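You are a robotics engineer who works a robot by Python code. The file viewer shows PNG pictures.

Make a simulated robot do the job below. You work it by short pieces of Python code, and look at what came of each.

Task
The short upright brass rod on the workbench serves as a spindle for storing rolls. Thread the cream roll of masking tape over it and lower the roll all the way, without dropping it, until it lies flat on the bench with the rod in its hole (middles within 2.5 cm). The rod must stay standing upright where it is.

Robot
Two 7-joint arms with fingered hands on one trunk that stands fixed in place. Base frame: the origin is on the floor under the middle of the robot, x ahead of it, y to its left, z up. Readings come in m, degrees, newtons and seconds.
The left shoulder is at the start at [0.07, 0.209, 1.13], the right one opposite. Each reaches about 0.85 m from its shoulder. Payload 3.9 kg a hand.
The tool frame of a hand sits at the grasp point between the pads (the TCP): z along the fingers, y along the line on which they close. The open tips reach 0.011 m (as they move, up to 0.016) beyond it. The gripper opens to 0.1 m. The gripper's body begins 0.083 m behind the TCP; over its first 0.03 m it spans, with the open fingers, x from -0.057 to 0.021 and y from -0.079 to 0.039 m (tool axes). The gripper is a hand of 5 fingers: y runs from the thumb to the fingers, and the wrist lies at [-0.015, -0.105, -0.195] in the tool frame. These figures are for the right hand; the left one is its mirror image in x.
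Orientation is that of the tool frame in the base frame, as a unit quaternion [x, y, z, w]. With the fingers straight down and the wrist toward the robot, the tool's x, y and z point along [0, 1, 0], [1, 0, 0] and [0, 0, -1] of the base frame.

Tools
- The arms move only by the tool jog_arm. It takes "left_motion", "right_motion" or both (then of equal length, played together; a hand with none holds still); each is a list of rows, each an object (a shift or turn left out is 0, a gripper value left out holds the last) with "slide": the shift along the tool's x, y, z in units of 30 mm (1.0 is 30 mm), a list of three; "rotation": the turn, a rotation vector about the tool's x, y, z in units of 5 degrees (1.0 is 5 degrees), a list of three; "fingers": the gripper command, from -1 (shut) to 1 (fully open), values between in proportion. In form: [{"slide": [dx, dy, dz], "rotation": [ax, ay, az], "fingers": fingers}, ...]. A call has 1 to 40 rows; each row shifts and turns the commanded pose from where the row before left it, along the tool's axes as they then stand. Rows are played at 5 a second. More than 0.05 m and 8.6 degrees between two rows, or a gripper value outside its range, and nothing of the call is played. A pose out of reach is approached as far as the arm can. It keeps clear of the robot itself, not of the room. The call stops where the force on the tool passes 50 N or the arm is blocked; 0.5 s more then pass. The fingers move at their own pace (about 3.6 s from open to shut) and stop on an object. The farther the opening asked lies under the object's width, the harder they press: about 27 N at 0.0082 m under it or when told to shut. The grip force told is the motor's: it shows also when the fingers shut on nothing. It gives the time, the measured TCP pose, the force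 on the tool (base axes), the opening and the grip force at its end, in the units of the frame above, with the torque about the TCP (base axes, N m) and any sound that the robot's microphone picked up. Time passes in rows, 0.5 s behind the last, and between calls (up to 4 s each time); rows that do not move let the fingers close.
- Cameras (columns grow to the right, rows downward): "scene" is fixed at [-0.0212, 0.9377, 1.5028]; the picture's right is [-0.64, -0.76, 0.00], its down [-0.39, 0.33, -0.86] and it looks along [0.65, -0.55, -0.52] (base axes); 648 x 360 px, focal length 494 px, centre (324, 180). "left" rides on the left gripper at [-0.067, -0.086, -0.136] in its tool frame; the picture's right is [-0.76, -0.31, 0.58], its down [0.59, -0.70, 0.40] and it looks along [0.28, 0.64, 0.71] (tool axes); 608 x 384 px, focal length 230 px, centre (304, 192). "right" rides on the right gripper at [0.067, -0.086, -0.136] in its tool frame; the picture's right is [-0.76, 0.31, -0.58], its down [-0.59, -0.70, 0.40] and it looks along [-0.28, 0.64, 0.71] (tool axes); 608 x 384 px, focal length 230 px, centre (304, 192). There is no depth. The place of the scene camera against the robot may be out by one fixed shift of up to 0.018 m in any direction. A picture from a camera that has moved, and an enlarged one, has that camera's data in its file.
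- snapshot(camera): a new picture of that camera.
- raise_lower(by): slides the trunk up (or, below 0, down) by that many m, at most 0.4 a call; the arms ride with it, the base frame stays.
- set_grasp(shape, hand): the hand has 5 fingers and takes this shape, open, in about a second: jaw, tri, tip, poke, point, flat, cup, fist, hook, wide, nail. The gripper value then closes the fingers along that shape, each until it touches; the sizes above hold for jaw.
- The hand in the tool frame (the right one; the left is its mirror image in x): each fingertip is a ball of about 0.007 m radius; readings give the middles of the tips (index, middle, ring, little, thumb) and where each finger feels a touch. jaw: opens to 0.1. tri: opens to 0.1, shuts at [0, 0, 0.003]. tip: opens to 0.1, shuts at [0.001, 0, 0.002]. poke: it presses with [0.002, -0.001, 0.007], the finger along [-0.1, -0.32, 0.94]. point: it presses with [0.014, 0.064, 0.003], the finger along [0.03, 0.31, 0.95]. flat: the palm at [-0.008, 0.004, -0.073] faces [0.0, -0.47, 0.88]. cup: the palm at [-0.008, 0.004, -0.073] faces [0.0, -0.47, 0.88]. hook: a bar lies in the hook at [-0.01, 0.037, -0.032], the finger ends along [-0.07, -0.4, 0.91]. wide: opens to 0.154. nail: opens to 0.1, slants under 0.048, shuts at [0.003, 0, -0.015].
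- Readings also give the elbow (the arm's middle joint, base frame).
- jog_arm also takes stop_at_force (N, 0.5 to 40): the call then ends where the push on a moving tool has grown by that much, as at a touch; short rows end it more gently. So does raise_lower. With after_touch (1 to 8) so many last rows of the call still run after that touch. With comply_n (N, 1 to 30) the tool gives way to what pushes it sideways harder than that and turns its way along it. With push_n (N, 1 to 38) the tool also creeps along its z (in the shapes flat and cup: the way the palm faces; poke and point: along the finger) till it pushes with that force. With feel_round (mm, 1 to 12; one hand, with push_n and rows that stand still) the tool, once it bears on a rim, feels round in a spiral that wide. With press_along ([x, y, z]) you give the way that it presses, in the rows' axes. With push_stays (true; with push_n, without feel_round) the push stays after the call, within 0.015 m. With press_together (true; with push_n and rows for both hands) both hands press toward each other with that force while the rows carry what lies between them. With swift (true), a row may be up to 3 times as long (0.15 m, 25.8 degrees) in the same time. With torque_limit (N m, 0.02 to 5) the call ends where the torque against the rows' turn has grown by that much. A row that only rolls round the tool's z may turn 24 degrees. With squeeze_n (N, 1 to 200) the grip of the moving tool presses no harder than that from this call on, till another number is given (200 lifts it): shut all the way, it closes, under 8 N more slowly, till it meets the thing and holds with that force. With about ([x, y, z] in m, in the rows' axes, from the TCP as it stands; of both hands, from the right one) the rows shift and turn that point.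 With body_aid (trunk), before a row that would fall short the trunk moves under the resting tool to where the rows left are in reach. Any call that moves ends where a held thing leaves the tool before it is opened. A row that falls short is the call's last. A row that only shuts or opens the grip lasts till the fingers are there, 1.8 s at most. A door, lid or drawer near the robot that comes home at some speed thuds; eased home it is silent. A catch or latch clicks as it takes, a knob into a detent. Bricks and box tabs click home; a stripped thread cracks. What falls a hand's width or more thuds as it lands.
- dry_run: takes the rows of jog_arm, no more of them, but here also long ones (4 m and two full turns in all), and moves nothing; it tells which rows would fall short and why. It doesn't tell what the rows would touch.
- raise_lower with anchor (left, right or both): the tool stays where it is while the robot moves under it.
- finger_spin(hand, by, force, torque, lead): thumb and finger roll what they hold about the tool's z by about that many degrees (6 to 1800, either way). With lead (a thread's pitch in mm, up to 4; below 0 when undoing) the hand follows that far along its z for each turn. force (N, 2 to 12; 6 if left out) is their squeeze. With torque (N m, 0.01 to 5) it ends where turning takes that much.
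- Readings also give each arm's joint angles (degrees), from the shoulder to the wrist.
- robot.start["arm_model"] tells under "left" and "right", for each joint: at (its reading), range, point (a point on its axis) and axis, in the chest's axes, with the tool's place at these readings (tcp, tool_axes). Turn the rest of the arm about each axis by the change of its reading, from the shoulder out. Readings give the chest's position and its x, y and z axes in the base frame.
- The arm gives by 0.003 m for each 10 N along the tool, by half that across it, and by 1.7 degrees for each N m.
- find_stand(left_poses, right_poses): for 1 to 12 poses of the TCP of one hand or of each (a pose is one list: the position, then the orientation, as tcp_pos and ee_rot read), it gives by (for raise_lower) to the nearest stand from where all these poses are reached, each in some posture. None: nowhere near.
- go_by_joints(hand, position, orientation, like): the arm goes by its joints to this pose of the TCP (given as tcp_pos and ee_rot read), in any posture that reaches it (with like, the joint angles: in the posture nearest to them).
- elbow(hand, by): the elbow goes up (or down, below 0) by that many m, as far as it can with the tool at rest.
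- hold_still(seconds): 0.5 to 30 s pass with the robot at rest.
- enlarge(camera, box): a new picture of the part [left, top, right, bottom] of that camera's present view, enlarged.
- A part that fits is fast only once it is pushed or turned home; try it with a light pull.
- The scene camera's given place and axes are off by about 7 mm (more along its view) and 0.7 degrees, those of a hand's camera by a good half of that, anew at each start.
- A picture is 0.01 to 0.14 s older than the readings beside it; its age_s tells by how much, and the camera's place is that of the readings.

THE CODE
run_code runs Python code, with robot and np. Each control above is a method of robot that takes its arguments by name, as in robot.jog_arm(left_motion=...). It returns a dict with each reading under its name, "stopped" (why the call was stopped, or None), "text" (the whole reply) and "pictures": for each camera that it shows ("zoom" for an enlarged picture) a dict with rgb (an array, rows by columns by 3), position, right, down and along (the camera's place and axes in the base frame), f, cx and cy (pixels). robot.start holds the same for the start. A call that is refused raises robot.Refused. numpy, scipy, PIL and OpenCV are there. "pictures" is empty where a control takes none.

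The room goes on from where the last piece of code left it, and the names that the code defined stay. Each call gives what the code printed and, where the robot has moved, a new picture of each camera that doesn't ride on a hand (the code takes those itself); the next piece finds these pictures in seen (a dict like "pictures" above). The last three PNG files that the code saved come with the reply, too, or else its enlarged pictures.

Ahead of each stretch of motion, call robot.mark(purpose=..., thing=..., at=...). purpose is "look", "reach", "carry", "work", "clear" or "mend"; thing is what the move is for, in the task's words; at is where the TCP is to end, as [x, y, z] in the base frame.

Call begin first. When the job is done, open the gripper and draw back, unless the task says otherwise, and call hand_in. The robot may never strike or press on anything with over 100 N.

Request:
begin()

```text
The code runs in /workdir/runs/start0.
clock: 0.0
left_tcp_pos: [0.2571, 0.5332, 1.1666]
left_ee_rot: [0.707, 0.707, 0.0, -0.001]
left_ft_force: [0.2, 0.4, -0.3]
left_ft_torque: [0.01, -0.02, -0.03]
left_width: 0.0998
left_grasp_force: 0.0
left_shape: jaw
left_fingertips: [[-0.0064, 0.0546, 0.0001], [0.0106, 0.057, 0.004], [0.0276, 0.0582, -0.0002], [0.0428, 0.0534, -0.0209], [-0.0003, -0.0579, 0.0032]]
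left_joint angles: [148.1, -4.1, -98.6, 107.5, -150.4, 113.5, 37.1]
left_elbow: [0.2208, 0.217, 1.3765]
right_tcp_pos: [0.5012, 0.1441, 1.167]
right_ee_rot: [0.392, 0.92, 0.0, 0.0]
right_ft_force: [-0.1, 0.0, -0.1]
right_ft_torque: [0.0, 0.03, 0.03]
right_width: 0.1001
right_grasp_force: 0.0
right_shape: jaw
right_fingertips: [[0.0061, 0.0548, -0.0004], [-0.0111, 0.0574, 0.0033], [-0.0283, 0.0572, -0.0001], [-0.0434, 0.0533, -0.0211], [0.0003, -0.0583, 0.0035]]
right_joint angles: [150.5, 4.2, 55.4, 82.5, -20.0, -55.3, 28.4]
right_elbow: [0.2271, -0.2087, 1.3726]
trunk travel left (down, up): [-0.772, 0.068]
chest position: [0.0009, -0.0003, 1.1305]
chest axes: [[1.0, 0.0, 0.0], [0.0, 1.0, 0.0], [0.0, 0.0, 1.0]]
at 0 s; pictures: scene
```

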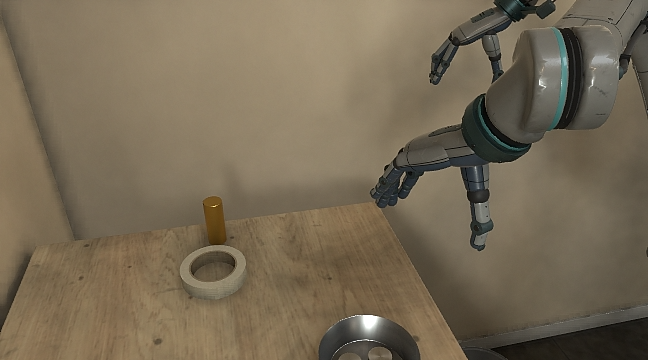

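```python
from PIL import Image
import json
print(robot.start.keys())
print({k:v for k,v in robot.start.items() if k not in('pictures','text')})
P={}
for c in ['scene','left','right']:
    r=robot.snapshot(camera=c)
    p=r['pictures'][c]; P[c]=p
    print(c,{k:v for k,v in p.items() if k!='rgb'})
    if c!='scene': Image.fromarray(p['rgb']).resize((1216,768),Image.LANCZOS).save(c+'.png')
z=robot.enlarge(camera='scene',box=[150,185,280,310])
print({k:v for k,v in z['pictures']['zoom'].items() if k!='rgb'},z['pictures']['zoom']['rgb'].shape)
Z0=z['pictures']['zoom']
Image.fromarray(Z0['rgb']).save('z.png')
```

```text
dict_keys(['stopped', 'text', 'clock', 'left_tcp_pos', 'left_ee_rot', 'left_ft_force', 'left_ft_torque', 'left_width', 'left_grasp_force', 'left_shape', 'left_fingertips', 'left_joint angles', 'left_elbow', 'right_tcp_pos', 'right_ee_rot', 'right_ft_force', 'right_ft_torque', 'right_width', 'right_grasp_force', 'right_shape', 'right_fingertips', 'right_joint angles', 'right_elbow', 'trunk travel left (down, up)', 'chest position', 'chest axes', 'pictures', 'arm_model'])
{'stopped': None, 'clock': 0.0, 'left_tcp_pos': [0.2571, 0.5332, 1.1666], 'left_ee_rot': [0.707, 0.707, 0.0, -0.001], 'left_ft_force': [0.2, 0.4, -0.3], 'left_ft_torque': [0.01, -0.02, -0.03], 'left_width': 0.0998, 'left_grasp_force': 0.0, 'left_shape': 'jaw', 'left_fingertips': [[-0.0064, 0.0546, 0.0001], [0.0106, 0.057, 0.004], [0.0276, 0.0582, -0.0002], [0.0428, 0.0534, -0.0209], [-0.0003, -0.0579, 0.0032]], 'left_joint angles': [148.1, -4.1, -98.6, 107.5, -150.4, 113.5, 37.1], 'left_elbow': [0.2208, 0.217, 1.3765], 'right_tcp_pos': [0.5012, 0.1441, 1.167], 'right_ee_rot': [0.392, 0.92, 0.0, 0.0], 'right_ft_force': [-0.1, 0.0, -0.1], 'right_ft_torque': [0.0, 0.03, 0.03], 'right_width': 0.1001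, 'right_grasp_force': 0.0, 'right_shape': 'jaw', 'right_fingertips': [[0.0061, 0.0548, -0.0004], [-0.0111, 0.0574, 0.0033], [-0.0283, 0.0572, -0.0001], [-0.0434, 0.0533, -0.0211], [0.0003, -0.0583, 0.0035]], 'right_joint angles': [150.5, 4.2, 55.4, 82.5, -20.0, -55.3, 28.4], 'right_elbow': [0.2271, -0.2087, 1.3726], 'trunk travel left (down, up)': [-0.772, 0.068], 'chest position': [0.0009, -0.0003, 1.1305], 'chest axes': [[1.0, 0.0, 0.0], [0.0, 1.0, 0.0], [0.0, 0.0, 1.0]], 'arm_model': {'left': {'at': [148.14, -4.09, -98.58, 107.46, -150.44, 113.47, 37.1], 'range': [[-66.0, 170.0], [-23.0, 147.0], [-147.0, 147.0], [2.0, 144.0], [-164.0, 164.0], [-164.0, 164.0], [-172.0, 172.0]], 'point': [[0.07, 0.1395, 0.0], [0.07, 0.2087, 0.0], [0.1155, 0.2026, 0.0732], [0.219, 0.2175, 0.2482], [0.2069, 0.328, 0.2603], [0.1511, 0.5484, 0.2324], [0.1843, 0.5484, 0.1884]], 'axis': [[0.0, -1.0, 0.0], [-0.8494, 0.0, 0.5278], [-0.5264, 0.0713, -0.8472], [-0.8455, -0.1488, 0.5129], [0.2434, -0.9622, 0.122], [-0.7182, -0.6908, 0.0843], [-0.602, -0.0007, 0.7985]], 'slides': [False, False, False, False, False, False, False], 'tcp': [0.2564, 0.5335, 0.0374], 'tool_axes': [[-0.0001, 1.0, 0.0009], [1.0, 0.0001, 0.0003], [0.0003, 0.0009, -1.0]]}, 'right': {'at': [150.55, 4.22, 55.44, 82.48, -19.98, -55.27, 28.42], 'range': [[-66.0, 170.0], [-23.0, 147.0], [-147.0, 147.0], [2.0, 144.0], [-164.0, 164.0], [-164.0, 164.0], [-172.0, 172.0]], 'point': [[0.07, -0.1395, 0.0], [0.07, -0.2088, 0.0], [0.1124, -0.2151, 0.0751], [0.2268, -0.2056, 0.2435], [0.3021, -0.1242, 0.258], [0.4358, 0.0601, 0.2327], [0.4596, 0.0831, 0.1888]], 'axis': [[0.0, -1.0, 0.0], [0.8708, 0.0, -0.4917], [0.4904, -0.0736, 0.8684], [-0.6966, 0.5657, 0.4413], [0.5834, 0.8046, -0.1106], [0.9822, -0.1113, -0.151], [0.4338, 0.4175, -0.7984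]], 'slides': [False, False, False, False, False, False, False], 'tcp': [0.5012, 0.1439, 0.0378], 'tool_axes': [[-0.6938, 0.7202, -0.0003], [0.7202, 0.6938, 0.0003], [0.0004, 0.0, -1.0]]}}}
scene {'position': array([-0.0212,  0.9377,  1.5028]), 'right': array([-0.6444, -0.7647,  0.    ]), 'down': array([-0.3948,  0.3327, -0.8564]), 'along': array([ 0.6549, -0.5518, -0.5163]), 'f': 494.5, 'cx': 324.0, 'cy': 180.0, 'age_s': 0.105}
left {'position': array([0.1703, 0.4676, 1.3038]), 'right': array([-0.3062, -0.7571, -0.5771]), 'down': array([-0.7028,  0.5887, -0.3994]), 'along': array([ 0.6421,  0.2832, -0.7123]), 'f': 229.5, 'cx': 304.0, 'cy': 192.0, 'age_s': 0.051}
right {'position': array([0.3938, 0.1328, 1.3037]), 'right': array([ 0.7465, -0.3328,  0.5762]), 'down': array([-0.098 , -0.9115, -0.3996]), 'along': array([ 0.6581,  0.2419, -0.713 ]), 'f': 229.5, 'cx': 304.0, 'cy': 192.0, 'age_s': 0.047}
{'position': array([-0.0212,  0.9377,  1.5028]), 'right': array([-0.6444, -0.7647,  0.    ]), 'down': array([-0.3948,  0.3327, -0.8564]), 'along': array([ 0.6549, -0.5518, -0.5163]), 'f': 1424.3, 'cx': 637.9, 'cy': -14.4, 'age_s': 0.105} (360, 648, 3)
at 0 s; pictures: left.png, right.png, z.png
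```

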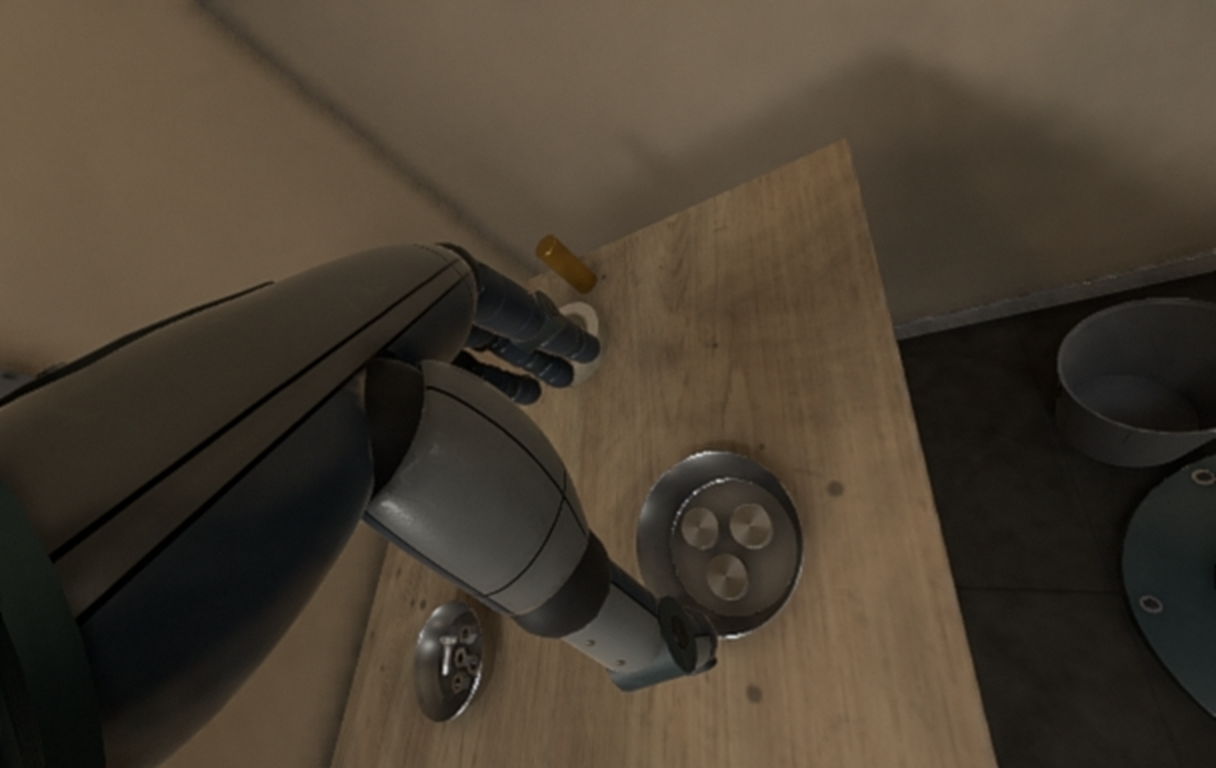

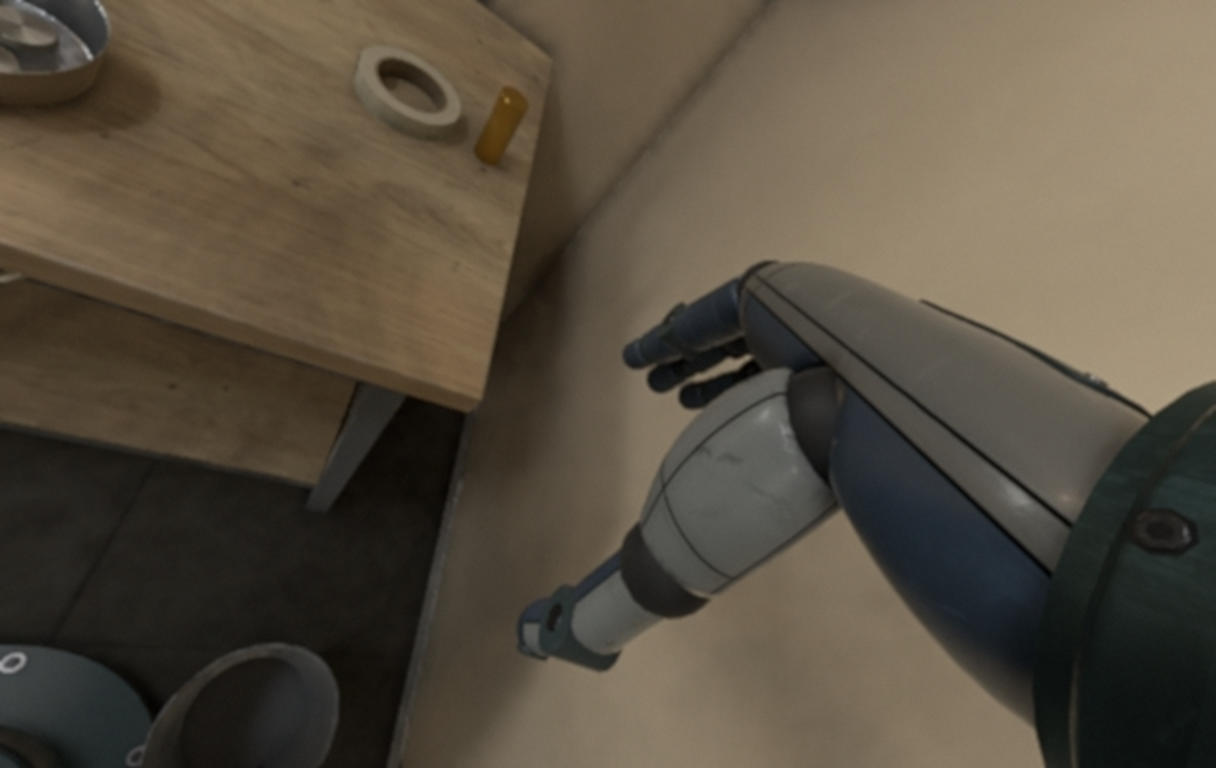

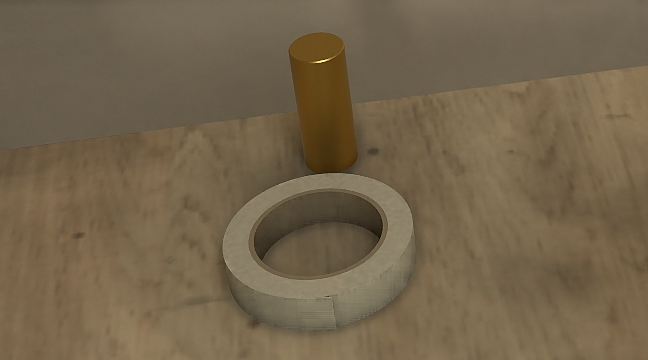

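```python
def zoom(c,box,name,s=2):
    z=robot.enlarge(camera=c,box=box)['pictures']['zoom']
    im=Image.fromarray(z['rgb']); im.resize((im.width*s,im.height*s),Image.LANCZOS).save(name)
    print(name,{k:v for k,v in z.items() if k!='rgb'},z['rgb'].shape)
    return z
Zs=zoom('scene',[115,190,313,300],'zs.png')
Zl=zoom('left',[225,110,365,198],'zl.png')
Zr=zoom('right',[160,12,285,91],'zr.png')
```

```text
zs.png {'position': array([-0.0212,  0.9377,  1.5028]), 'right': array([-0.6444, -0.7647,  0.    ]), 'down': array([-0.3948,  0.3327, -0.8564]), 'along': array([ 0.6549, -0.5518, -0.5163]), 'f': 1618.5, 'cx': 684.0, 'cy': -32.7, 'age_s': 0.105} (360, 648, 3)
zl.png {'position': array([0.1703, 0.4676, 1.3038]), 'right': array([-0.3062, -0.7571, -0.5771]), 'down': array([-0.7028,  0.5887, -0.3994]), 'along': array([ 0.6421,  0.2832, -0.7123]), 'f': 996.6, 'cx': 343.1, 'cy': 357.0, 'age_s': 0.051} (384, 608, 3)
zr.png {'position': array([0.3938, 0.1328, 1.3037]), 'right': array([ 0.7465, -0.3328,  0.5762]), 'down': array([-0.098 , -0.9115, -0.3996]), 'along': array([ 0.6581,  0.2419, -0.713 ]), 'f': 1115.4, 'cx': 700.2, 'cy': 874.9, 'age_s': 0.047} (384, 608, 3)
at 0 s; pictures: zs.png, zl.png, zr.png
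```

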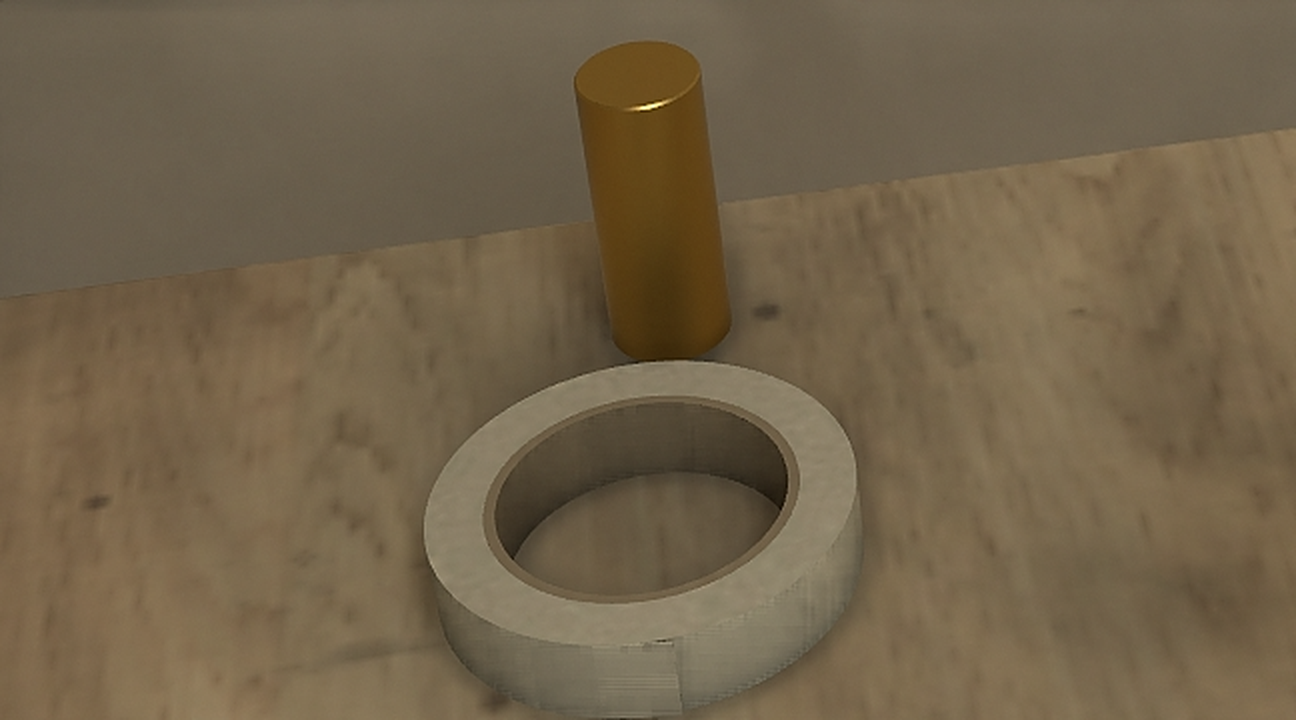

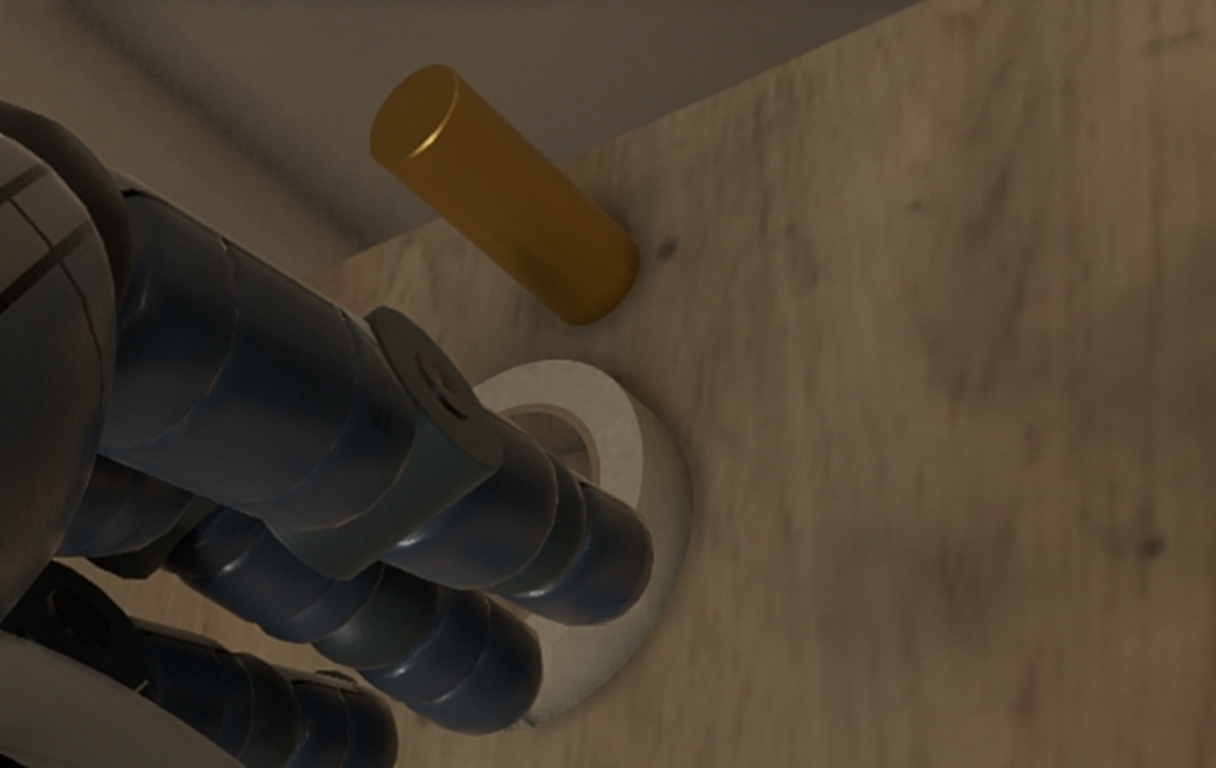

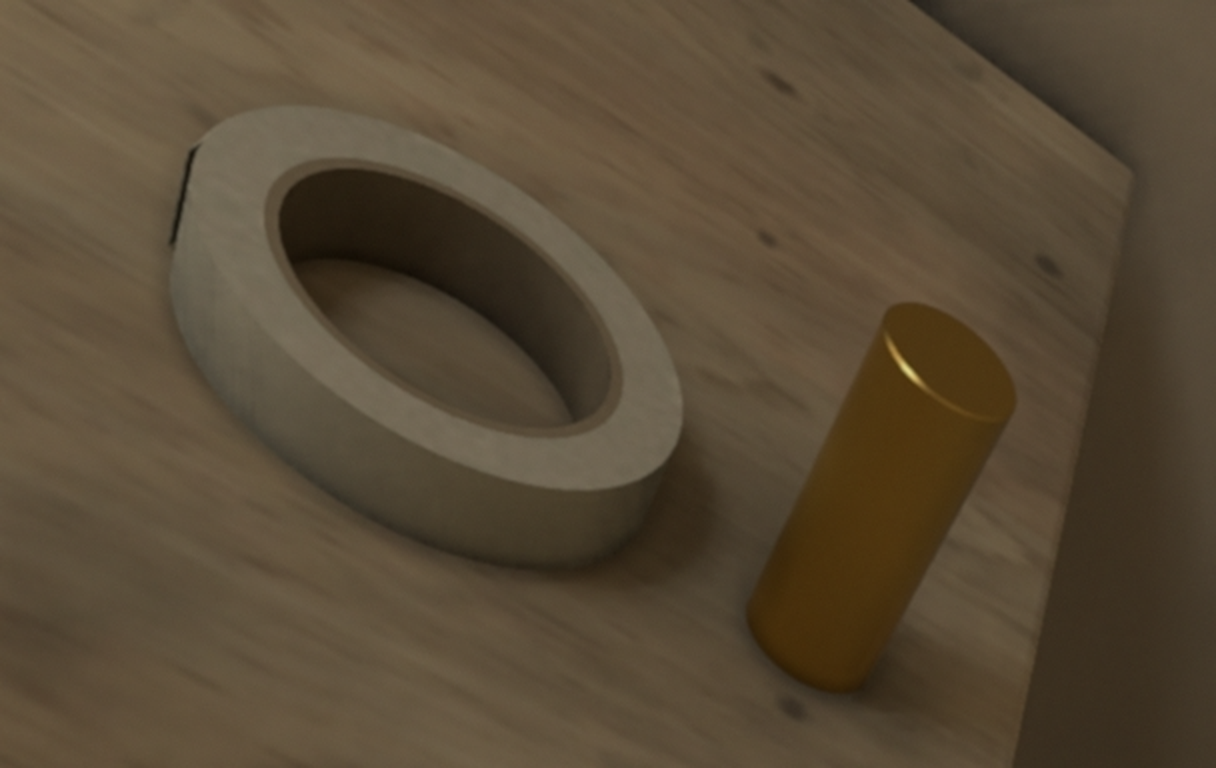

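```python
from scipy.spatial.transform import Rotation as Rot
from scipy.optimize import least_squares
np.set_printoptions(precision=4,suppress=True)
def ray(p,u,v,s=2):
    d=p['along']+p['right']*(u/s-p['cx'])/p['f']+p['down']*(v/s-p['cy'])/p['f']
    return np.array(p['position']),d/np.linalg.norm(d)
def tri(*rs):
    A=np.zeros((3,3));b=np.zeros(3)
    for o,d in rs:
        M=np.eye(3)-np.outer(d,d);A+=M;b+=M@o
    x=np.linalg.solve(A,b)
    return x,np.array([np.linalg.norm(np.cross(x-o,d)) for o,d in rs])
def onz(r,z):
    o,d=r;return o+d*(z-o[2])/d[2]
def proj(p,X,s=2):
    X=np.atleast_2d(X)-p['position'];w=X@p['along']
    return np.c_[X@p['right']/w*p['f']+p['cx'],X@p['down']/w*p['f']+p['cy']]*s
print('rodtop',tri(ray(Zs,638,76),ray(Zl,415,115),ray(Zr,950,362)),tri(ray(Zl,415,115),ray(Zr,950,362)))
print('knot',tri(ray(Zs,766,312),ray(Zl,668,249),ray(Zr,792,708)),tri(ray(Zl,668,249),ray(Zr,792,708)))
print('knot2',tri(ray(Zs,96,502),ray(Zr,767,238)))
print('rolltop',tri(ray(Zs,642,499),ray(Zr,444,297)))
print('corner',tri(ray(P['scene'],377,201,1),ray(P['left'],846,139),ray(P['right'],482,397)))
print('corner far',tri(ray(P['scene'],35,247,1),ray(Zr,1133,171)))
print('knot3',tri(ray(P['scene'],329,279,1),ray(Zl,1152,546),ray(P['right'],298,182)))
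```

```text
rodtop (array([0.6997, 0.5977, 0.9951]), array([0.0046, 0.0071, 0.0037])) (array([0.69  , 0.5888, 1.0034]), array([0.0019, 0.0019]))
knot (array([0.6883, 0.5724, 0.9056]), array([0.005 , 0.0076, 0.0038])) (array([0.6781, 0.5632, 0.9171]), array([0.0012, 0.0012]))
knot2 (array([0.7331, 0.7641, 0.9032]), array([0.0003, 0.0003]))
rolltop (array([0.6101, 0.6591, 0.9273]), array([0.0002, 0.0002]))
corner (array([0.5924, 0.2662, 0.9105]), array([0.0049, 0.0067, 0.0036]))
corner far (array([0.9088, 0.8808, 0.9011]), array([0.0003, 0.0003]))
knot3 (array([0.4787, 0.5021, 0.9034]), array([0.005 , 0.0068, 0.0042]))
at 0 s; pictures: none, as the robot has not moved
```

```python
def circ(pts):
    pts=np.array(pts)[:,:2]
    f=least_squares(lambda q:np.linalg.norm(pts-q[:2],axis=1)-q[2],[*pts.mean(0),0.03])
    return f.x,np.abs(f.fun).max()
def cfit(p,uv,z,s=2): return circ([onz(ray(p,u,v,s),z) for u,v in uv])
for z in (0.927,0.935):
    print(z)
    print('s outer',cfit(Zs,[(424,530),(670,360),(857,470),(620,646),(500,413),(800,394),(780,592),(480,616)],z))
    print('s inner',cfit(Zs,[(496,520),(665,403),(788,480),(615,595)],z))
    print('r outer',cfit(Zr,[(295,105),(683,405),(575,490),(188,190),(500,179),(350,401)],z))
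    print('r inner',cfit(Zr,[(279,215),(342,167),(611,375),(548,427)],z))
for z in (0.90,0.903,0.906):
    print(z,'s inner bottom',[np.linalg.norm(onz(ray(Zs,u,v),z)[:2]-[0.6105,0.6587]) for u,v in [(680,472),(515,557),(780,508),(580,494)]])
print('rod top s',cfit(Zs,[(574,82),(645,41),(702,70),(635,111)],0.995))
print('rod top r',cfit(Zr,[(884,325),(910,303),(1016,398),(990,421)],0.995))
print('rod top l',cfit(Zl,[(371,140),(438,65),(459,88),(390,165)],0.995))
print('rod bot s',cfit(Zs,[(613,338),(660,361),(732,320),(705,351)],0.905))
print('rod bot r',cfit(Zr,[(748,612),(835,692),(780,667),(864,678)],0.905))
print('rod bot l',cfit(Zl,[(639,260),(582,325),(620,303),(560,316)],0.905))
# bowls
for nm,uv in [('big',[(720,451),(803,545),(730,638),(637,540)]),('small',[(450,602),(484,655),(442,721),(415,665)])]:
    print(nm,cfit(P['left'],uv,0.94))
print('far edge',onz(ray(P['left'],333,765),0.905),onz(ray(P['left'],385,550),0.905))
print('near edge',onz(ray(P['left'],997,765),0.905),onz(ray(P['left'],846,139),0.905))
```

```text
0.927
s outer (array([0.6122, 0.6583, 0.0569]), np.float64(0.0011584608864064205))
s inner (array([0.612 , 0.658 , 0.0385]), np.float64(0.00013193762719002078))
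r outer (array([0.6119, 0.6597, 0.0563]), np.float64(0.0006201116296663256))
r inner (array([0.6121, 0.6601, 0.0382]), np.float64(2.760343182445224e-05))
0.935
s outer (array([0.6034, 0.6622, 0.0561]), np.float64(0.0011423655640124472))
s inner (array([0.6032, 0.6618, 0.0379]), np.float64(0.00013010452381618381))
r outer (array([0.6072, 0.6485, 0.0551]), np.float64(0.0006069422825506418))
r inner (array([0.6075, 0.6489, 0.0373]), np.float64(2.701721615798458e-05))
0.9 s inner bottom [np.float64(0.042664419742059125), np.float64(0.0402830483900299), np.float64(0.04044918160648965), np.float64(0.04301275774259886)]
0.903 s inner bottom [np.float64(0.03914364480449896), np.float64(0.038654251723018236), np.float64(0.038843215751644046), np.float64(0.03965784436937853)]
0.906 s inner bottom [np.float64(0.03564728903013952), np.float64(0.03728974641006568), np.float64(0.03750184473453911), np.float64(0.03635678353834285)]
rod top s (array([0.697 , 0.603 , 0.0179]), np.float64(0.00011708996238853422))
rod top r (array([0.6963, 0.5987, 0.0171]), np.float64(4.7761987246961596e-05))
rod top l (array([0.7086, 0.5936, 0.0178]), np.float64(7.98853423658076e-05))
rod bot s (array([0.6989, 0.6023, 0.0176]), np.float64(3.2029609647349355e-05))
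rod bot r (array([0.6975, 0.6006, 0.0164]), np.float64(3.4063331641895345e-05))
rod bot l (array([0.7078, 0.5932, 0.0172]), np.float64(0.00013751672041663332))
big (array([0.2969, 0.5828, 0.0716]), np.float64(0.0006864098100941435))
small (array([0.3307, 0.9037, 0.055 ]), np.float64(0.000511148133667344))
far edge [0.3087 1.1677 0.905 ] [0.5416 1.0654 0.905 ]
near edge [0.1181 0.5015 0.905 ] [0.5991 0.256  0.905 ]
at 0 s; pictures: none, as the robot has not moved
```

```python
def Rtool(yaw,tilt):
    a=np.radians(yaw);t=np.radians(tilt)
    f=np.array([np.cos(a),np.sin(a),0]);up=np.array([0,0,1.])
    y=f*np.cos(t)+up*np.sin(t);z=f*np.sin(t)-up*np.cos(t)
    return Rot.from_matrix(np.c_[np.cross(y,z),y,z])
def rows_from(p0,R0,poses,fingers=None):
    rows=[];p=np.array(p0);R=R0
    for i,(q,S) in enumerate(poses):
        r={'slide':(R.inv().apply(np.array(q)-p)/0.03).tolist(),'rotation':(np.degrees((R.inv()*S).as_rotvec())/5).tolist()}
        if fingers is not None: r['fingers']=float(fingers[i] if hasattr(fingers,'__len__') else fingers)
        rows.append(r);p=np.array(q);R=S
    return rows
def ease(n): 
    t=np.arange(1,n+1)/n;return t*t*(3-2*t)
def line(p0,R0,p1,R1,n):
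    rv=(R0.inv()*R1).as_rotvec()
    return [(np.array(p0)+(np.array(p1)-p0)*s,R0*Rot.from_rotvec(rv*s)) for s in ease(n)]
def pose(r): return np.array(r['left_tcp_pos']),Rot.from_quat(r['left_ee_rot'])
p0,R0=pose(robot.start)
roll=np.array([0.612,0.658,0.928]);rod=np.array([0.699,0.599,0.995])
for yaw in (20,40,55):
    R1=Rtool(yaw,12);f=np.array([np.cos(np.radians(yaw)),np.sin(np.radians(yaw)),0])
    a=roll-0.047*f;b=rod-0.058*f
    ps=[([*a[:2],0.99],R1),([*a[:2],0.918],R1),([*a[:2],1.04],R1),([*b[:2],1.04],R1),([*b[:2],0.918],R1)]
    print(yaw,robot.dry_run(left_motion=rows_from(p0,R0,ps))['text'])
_=zoom('scene',[340,90,600,260],'h1.png')
_=zoom('scene',[400,0,570,95],'h2.png')
```

```text
20 every row is in reach
left fingertips at the last pose, as now bent (base frame): [[0.697, 0.592, 0.931], [0.694, 0.609, 0.928], [0.688, 0.625, 0.932], [0.675, 0.636, 0.951], [0.592, 0.56, 0.905]]
40 every row is in reach
left fingertips at the last pose, as now bent (base frame): [[0.699, 0.592, 0.931], [0.69, 0.607, 0.928], [0.68, 0.62, 0.932], [0.664, 0.626, 0.951], [0.611, 0.526, 0.905]]
55 every row is in reach
left fingertips at the last pose, as now bent (base frame): [[0.701, 0.592, 0.931], [0.689, 0.604, 0.928], [0.675, 0.614, 0.932], [0.658, 0.616, 0.951], [0.633, 0.506, 0.905]]
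h1.png {'position': array([-0.0212,  0.9377,  1.5028]), 'right': array([-0.6444, -0.7647,  0.    ]), 'down': array([-0.3948,  0.3327, -0.8564]), 'along': array([ 0.6549, -0.5518, -0.5163]), 'f': 1047.3, 'cx': 14.8, 'cy': 190.6, 'age_s': 0.105} (360, 648, 3)
h2.png {'position': array([-0.0212,  0.9377,  1.5028]), 'right': array([-0.6444, -0.7647,  0.    ]), 'down': array([-0.3948,  0.3327, -0.8564]), 'along': array([ 0.6549, -0.5518, -0.5163]), 'f': 1874.1, 'cx': -286.1, 'cy': 682.1, 'age_s': 0.105} (360, 648, 3)
at 0 s; pictures: scene, h1.png, h2.png
```

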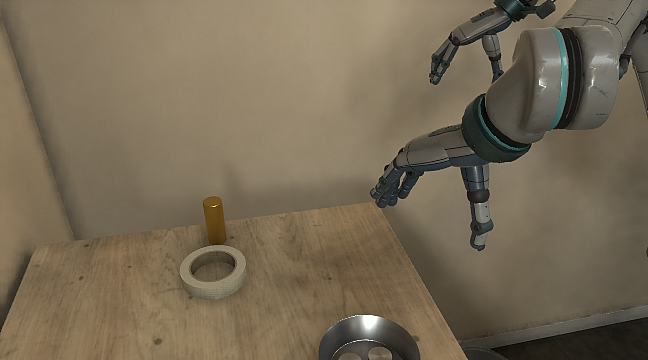

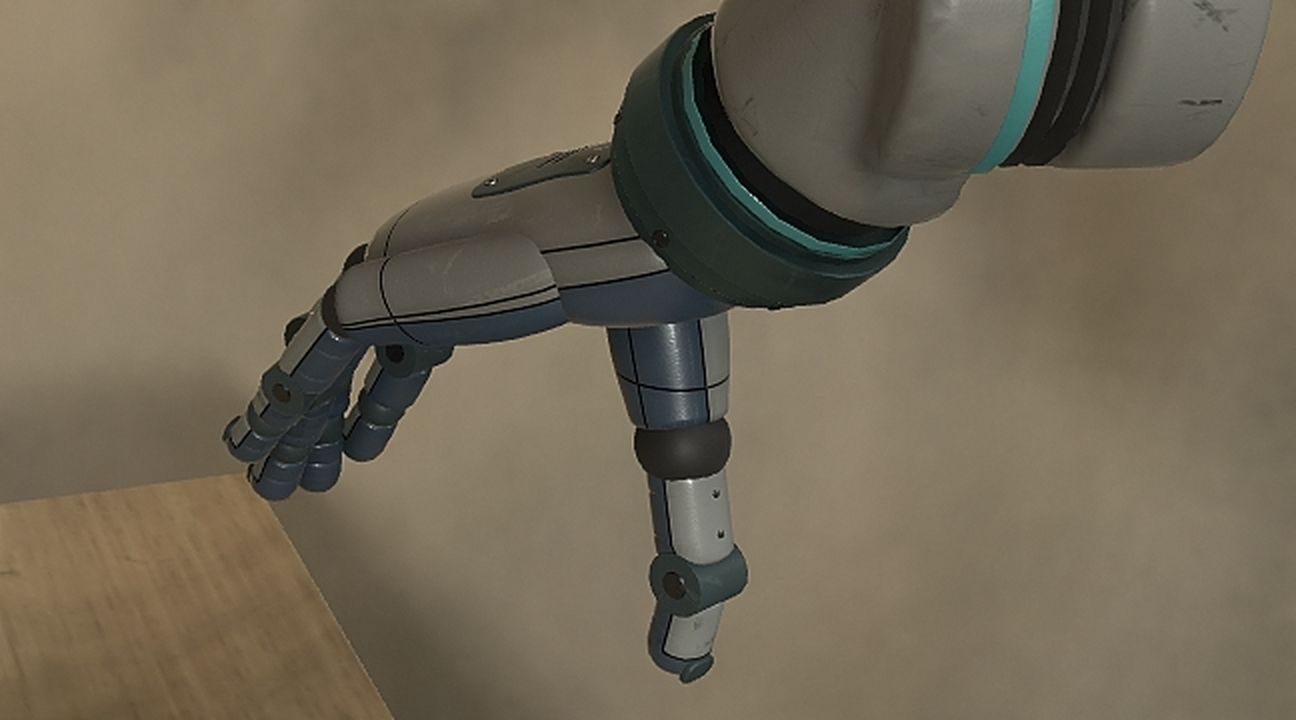

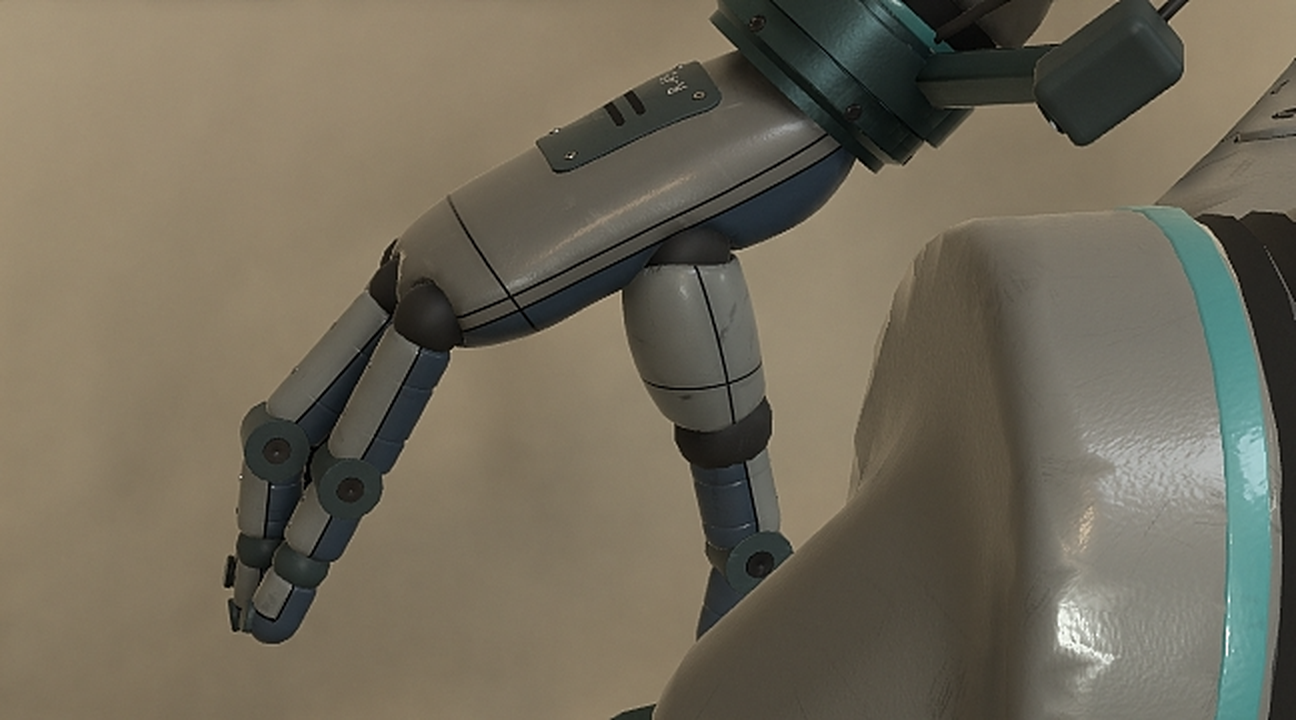

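```python
H2=_
pr=np.array(robot.start['right_tcp_pos']);Rr=Rot.from_quat(robot.start['right_ee_rot'])
def intool(cam,u,v,p,R,x,s=2):
    o,d=ray(cam,u,v,s);o=R.inv().apply(o-p);d=R.inv().apply(d)
    return o+d*(x-o[0])/d[0]
for nm,u,v,x in [('idx tip',273,615,0.006),('idx dip',300,565,0.007),('idx pip',349,489,0.017),('idx mcp',427,315,0.011),('mid pip',276,450,0.0),('mid mcp',400,280,-0.008),('mid dip',262,548,-0.01),('th ip',760,565,0.008),('th mcp',724,435,0),('th cmc',690,255,0),('palm',540,328,0.012),('palm',620,287,0.012)]:
    print(nm,intool(H2,u,v,pr,Rr,x))
print(proj(H2,pr+Rr.apply(robot.start['right_fingertips'])))
```

```text
idx tip [ 0.006   0.0559 -0.0082]
idx dip [ 0.007   0.0509 -0.0219]
idx pip [ 0.017   0.0427 -0.0449]
idx mcp [ 0.011   0.0288 -0.0863]
mid pip [ 0.      0.0593 -0.0488]
mid mcp [-0.008   0.0334 -0.0895]
mid dip [-0.01    0.0587 -0.0202]
th ip [ 0.008  -0.0606 -0.0262]
th mcp [ 0.     -0.0482 -0.0561]
th cmc [ 0.     -0.0327 -0.0994]
palm [ 0.012   0.002  -0.0842]
palm [ 0.012  -0.0151 -0.0945]
[[273.828  644.8744]
 [256.1748 634.8993]
 [252.9792 599.7029]
 [272.3988 503.7933]
 [723.0231 668.0819]]
at 0 s; pictures: none, as the robot has not moved
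```

```python
YAW=38;TILT=17
fw=np.array([np.cos(np.radians(YAW)),np.sin(np.radians(YAW)),0]);lf=np.array([-fw[1],fw[0],0])
R1=Rtool(YAW,TILT)
g=roll-0.047*fw;g[2]=0.92
robot.mark(purpose='reach',thing='cream roll of masking tape',at=g.tolist())
r=robot.set_grasp(shape='tri',hand='left');print(r['text'])
H1=zoom('scene',[340,90,600,260],'h1.png')
def snap(c,name):
    p=robot.snapshot(camera=c)['pictures'][c];im=Image.fromarray(p['rgb']);im.resize((im.width*2,im.height*2),Image.LANCZOS).save(name);return p
L=snap('left','left.png')
```

```text
clock: 0.9
left_tcp_pos: [0.2571, 0.5332, 1.1667]
left_ee_rot: [0.707, 0.707, 0.001, -0.001]
left_ft_force: [0.1, 0.6, 0.1]
left_ft_torque: [-0.01, -0.01, 0.02]
left_width: 0.0998
left_grasp_force: 0.0
left_shape: tri
left_fingertips: [[-0.0082, 0.0543, -0.0001], [0.009, 0.0573, 0.0044], [0.024, -0.0151, -0.035], [0.0353, -0.0126, -0.0418], [-0.0003, -0.0579, 0.0032]]
left_joint angles: [148.1, -4.1, -98.6, 107.5, -150.4, 113.5, 37.1]
left_elbow: [0.2208, 0.217, 1.3765]
right_tcp_pos: [0.5012, 0.1441, 1.1669]
right_ee_rot: [0.392, 0.92, 0.0, 0.0]
right_ft_force: [-1.1, -0.1, -0.1]
right_ft_torque: [-0.01, 0.0, -0.01]
right_width: 0.1001
right_grasp_force: 0.2
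right_shape: jaw
right_fingertips: [[0.0061, 0.0548, -0.0004], [-0.0111, 0.0574, 0.0033], [-0.0283, 0.0572, -0.0001], [-0.0434, 0.0533, -0.0211], [0.0003, -0.0583, 0.0035]]
right_joint angles: [150.5, 4.2, 55.4, 82.5, -20.0, -55.3, 28.4]
right_elbow: [0.2271, -0.2087, 1.3726]
trunk travel left (down, up): [-0.772, 0.068]
chest position: [0.0009, -0.0003, 1.1305]
chest axes: [[1.0, 0.0, 0.0], [0.0, 1.0, 0.0], [0.0, 0.0, 1.0]]
h1.png {'position': array([-0.0212,  0.9377,  1.5028]), 'right': array([-0.6444, -0.7647,  0.    ]), 'down': array([-0.3948,  0.3327, -0.8564]), 'along': array([ 0.6549, -0.5518, -0.5163]), 'f': 1047.3, 'cx': 14.8, 'cy': 190.6, 'age_s': 0.074} (360, 648, 3)
at 1 s; pictures: scene, h1.png, left.png
```

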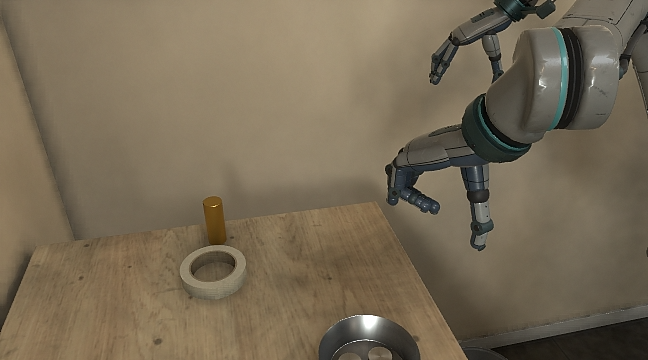

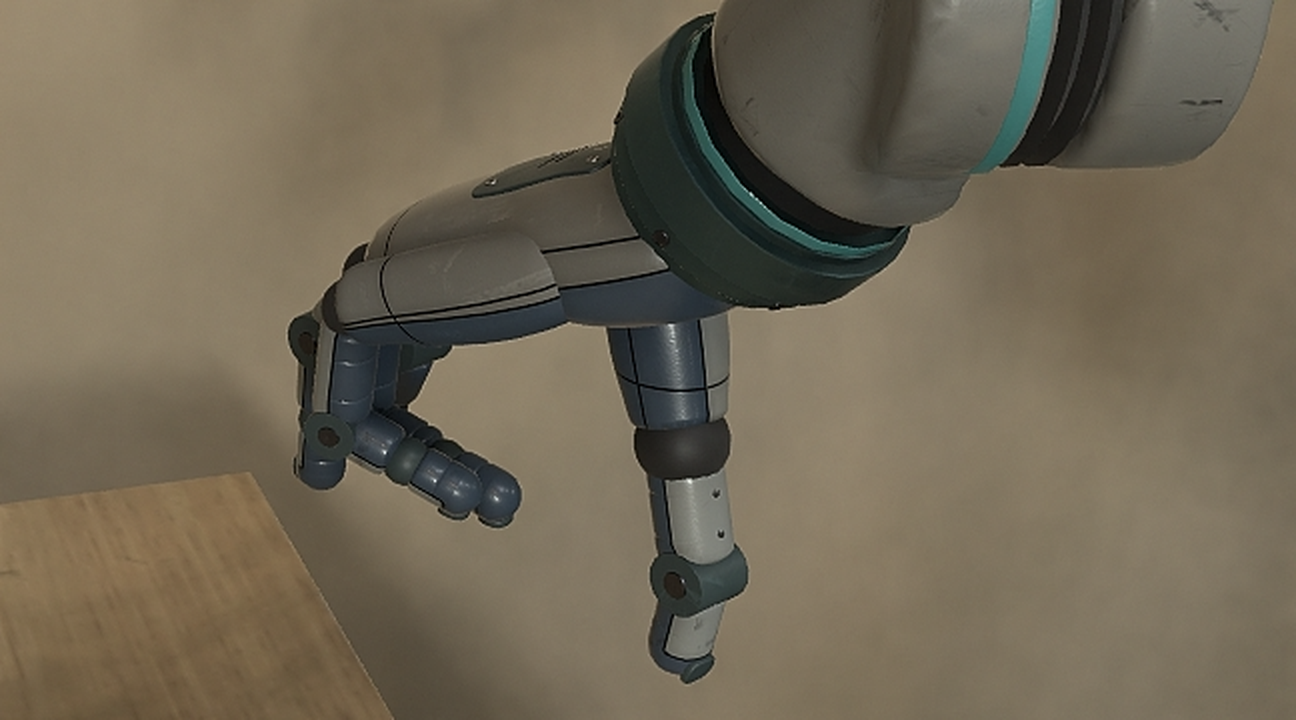

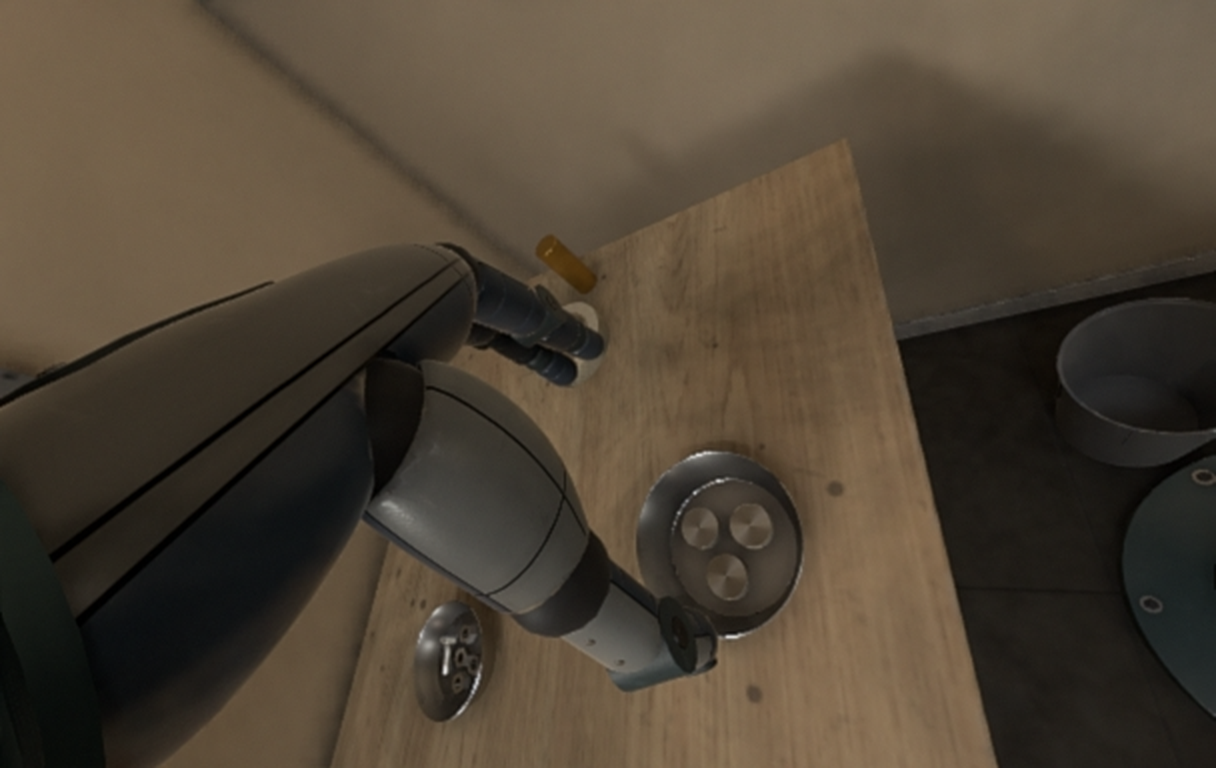

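```python
from math import comb
def bez(pts,Ra,Rb,n):
    pts=np.array(pts,float);k=len(pts)-1;rv=(Ra.inv()*Rb).as_rotvec()
    return [(sum(comb(k,i)*s**i*(1-s)**(k-i)*pts[i] for i in range(k+1)),Ra*Rot.from_rotvec(rv*s)) for s in ease(n)]
def show(r):
    print('stopped',r['stopped']);print('\n'.join(l for l in r['text'].split('\n') if not l.startswith(('right_','chest axes'))))
p0,R0=pose(r)
pre=np.array([g[0],g[1],0.972])
ps=bez([p0,pre+[-0.02,-0.01,0.11],pre],R0,R1,18)
rows=rows_from(p0,R0,ps,1+(-0.26-1)*np.minimum(1,np.arange(1,19)/15))
d=robot.dry_run(left_motion=rows)['text'];print(d)
if d.startswith('every row'):
    r=robot.jog_arm(left_motion=rows);show(r)
    L1=snap('left','left.png')
    S1=zoom('scene',[140,180,374,310],'zs.png')
    Rr1=zoom('right',[120,0,290,107],'zr.png')
    r1=r
```

```text
every row is in reach
left fingertips at the last pose, as now bent (base frame): [[0.62, 0.655, 0.989], [0.612, 0.671, 0.986], [0.54, 0.633, 1.002], [0.533, 0.642, 1.008], [0.531, 0.595, 0.953]]
stopped None
clock: 5.0
left_tcp_pos: [0.574, 0.6283, 0.9723]
left_ee_rot: [0.435, 0.888, 0.133, 0.065]
left_ft_force: [-0.3, -0.8, 0.3]
left_ft_torque: [0.0, -0.03, -0.01]
left_width: 0.0368
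left_grasp_force: 0.0
left_shape: tri
left_fingertips: [[-0.0083, 0.0254, 0.004], [0.0096, 0.0263, 0.0047], [0.0227, -0.0179, -0.0414], [0.0331, -0.0166, -0.0496], [0.0001, -0.0263, 0.003]]
left_joint angles: [95.5, -4.1, -84.1, 85.6, -65.6, 58.6, 102.0]
left_elbow: [0.3561, 0.2161, 1.1545]
left joints allow a turn about the tool's z of: [90.0, -30.0]
trunk travel left (down, up): [-0.772, 0.068]
chest position: [0.0009, -0.0003, 1.1309]
zs.png {'position': array([-0.0212,  0.9377,  1.5028]), 'right': array([-0.6444, -0.7647,  0.    ]), 'down': array([-0.3948,  0.3327, -0.8564]), 'along': array([ 0.6549, -0.5518, -0.5163]), 'f': 1369.5, 'cx': 509.5, 'cy': 0.0, 'age_s': 0.066} (360, 648, 3)
zr.png {'position': array([0.3939, 0.1329, 1.3036]), 'right': array([ 0.7465, -0.3328,  0.5762]), 'down': array([-0.098 , -0.9115, -0.3995]), 'along': array([ 0.6581,  0.2418, -0.713 ]), 'f': 820.7, 'cx': 658.1, 'cy': 686.7, 'age_s': 0.041} (384, 608, 3)
at 5 s; pictures: scene, left.png, zs.png, zr.png
```

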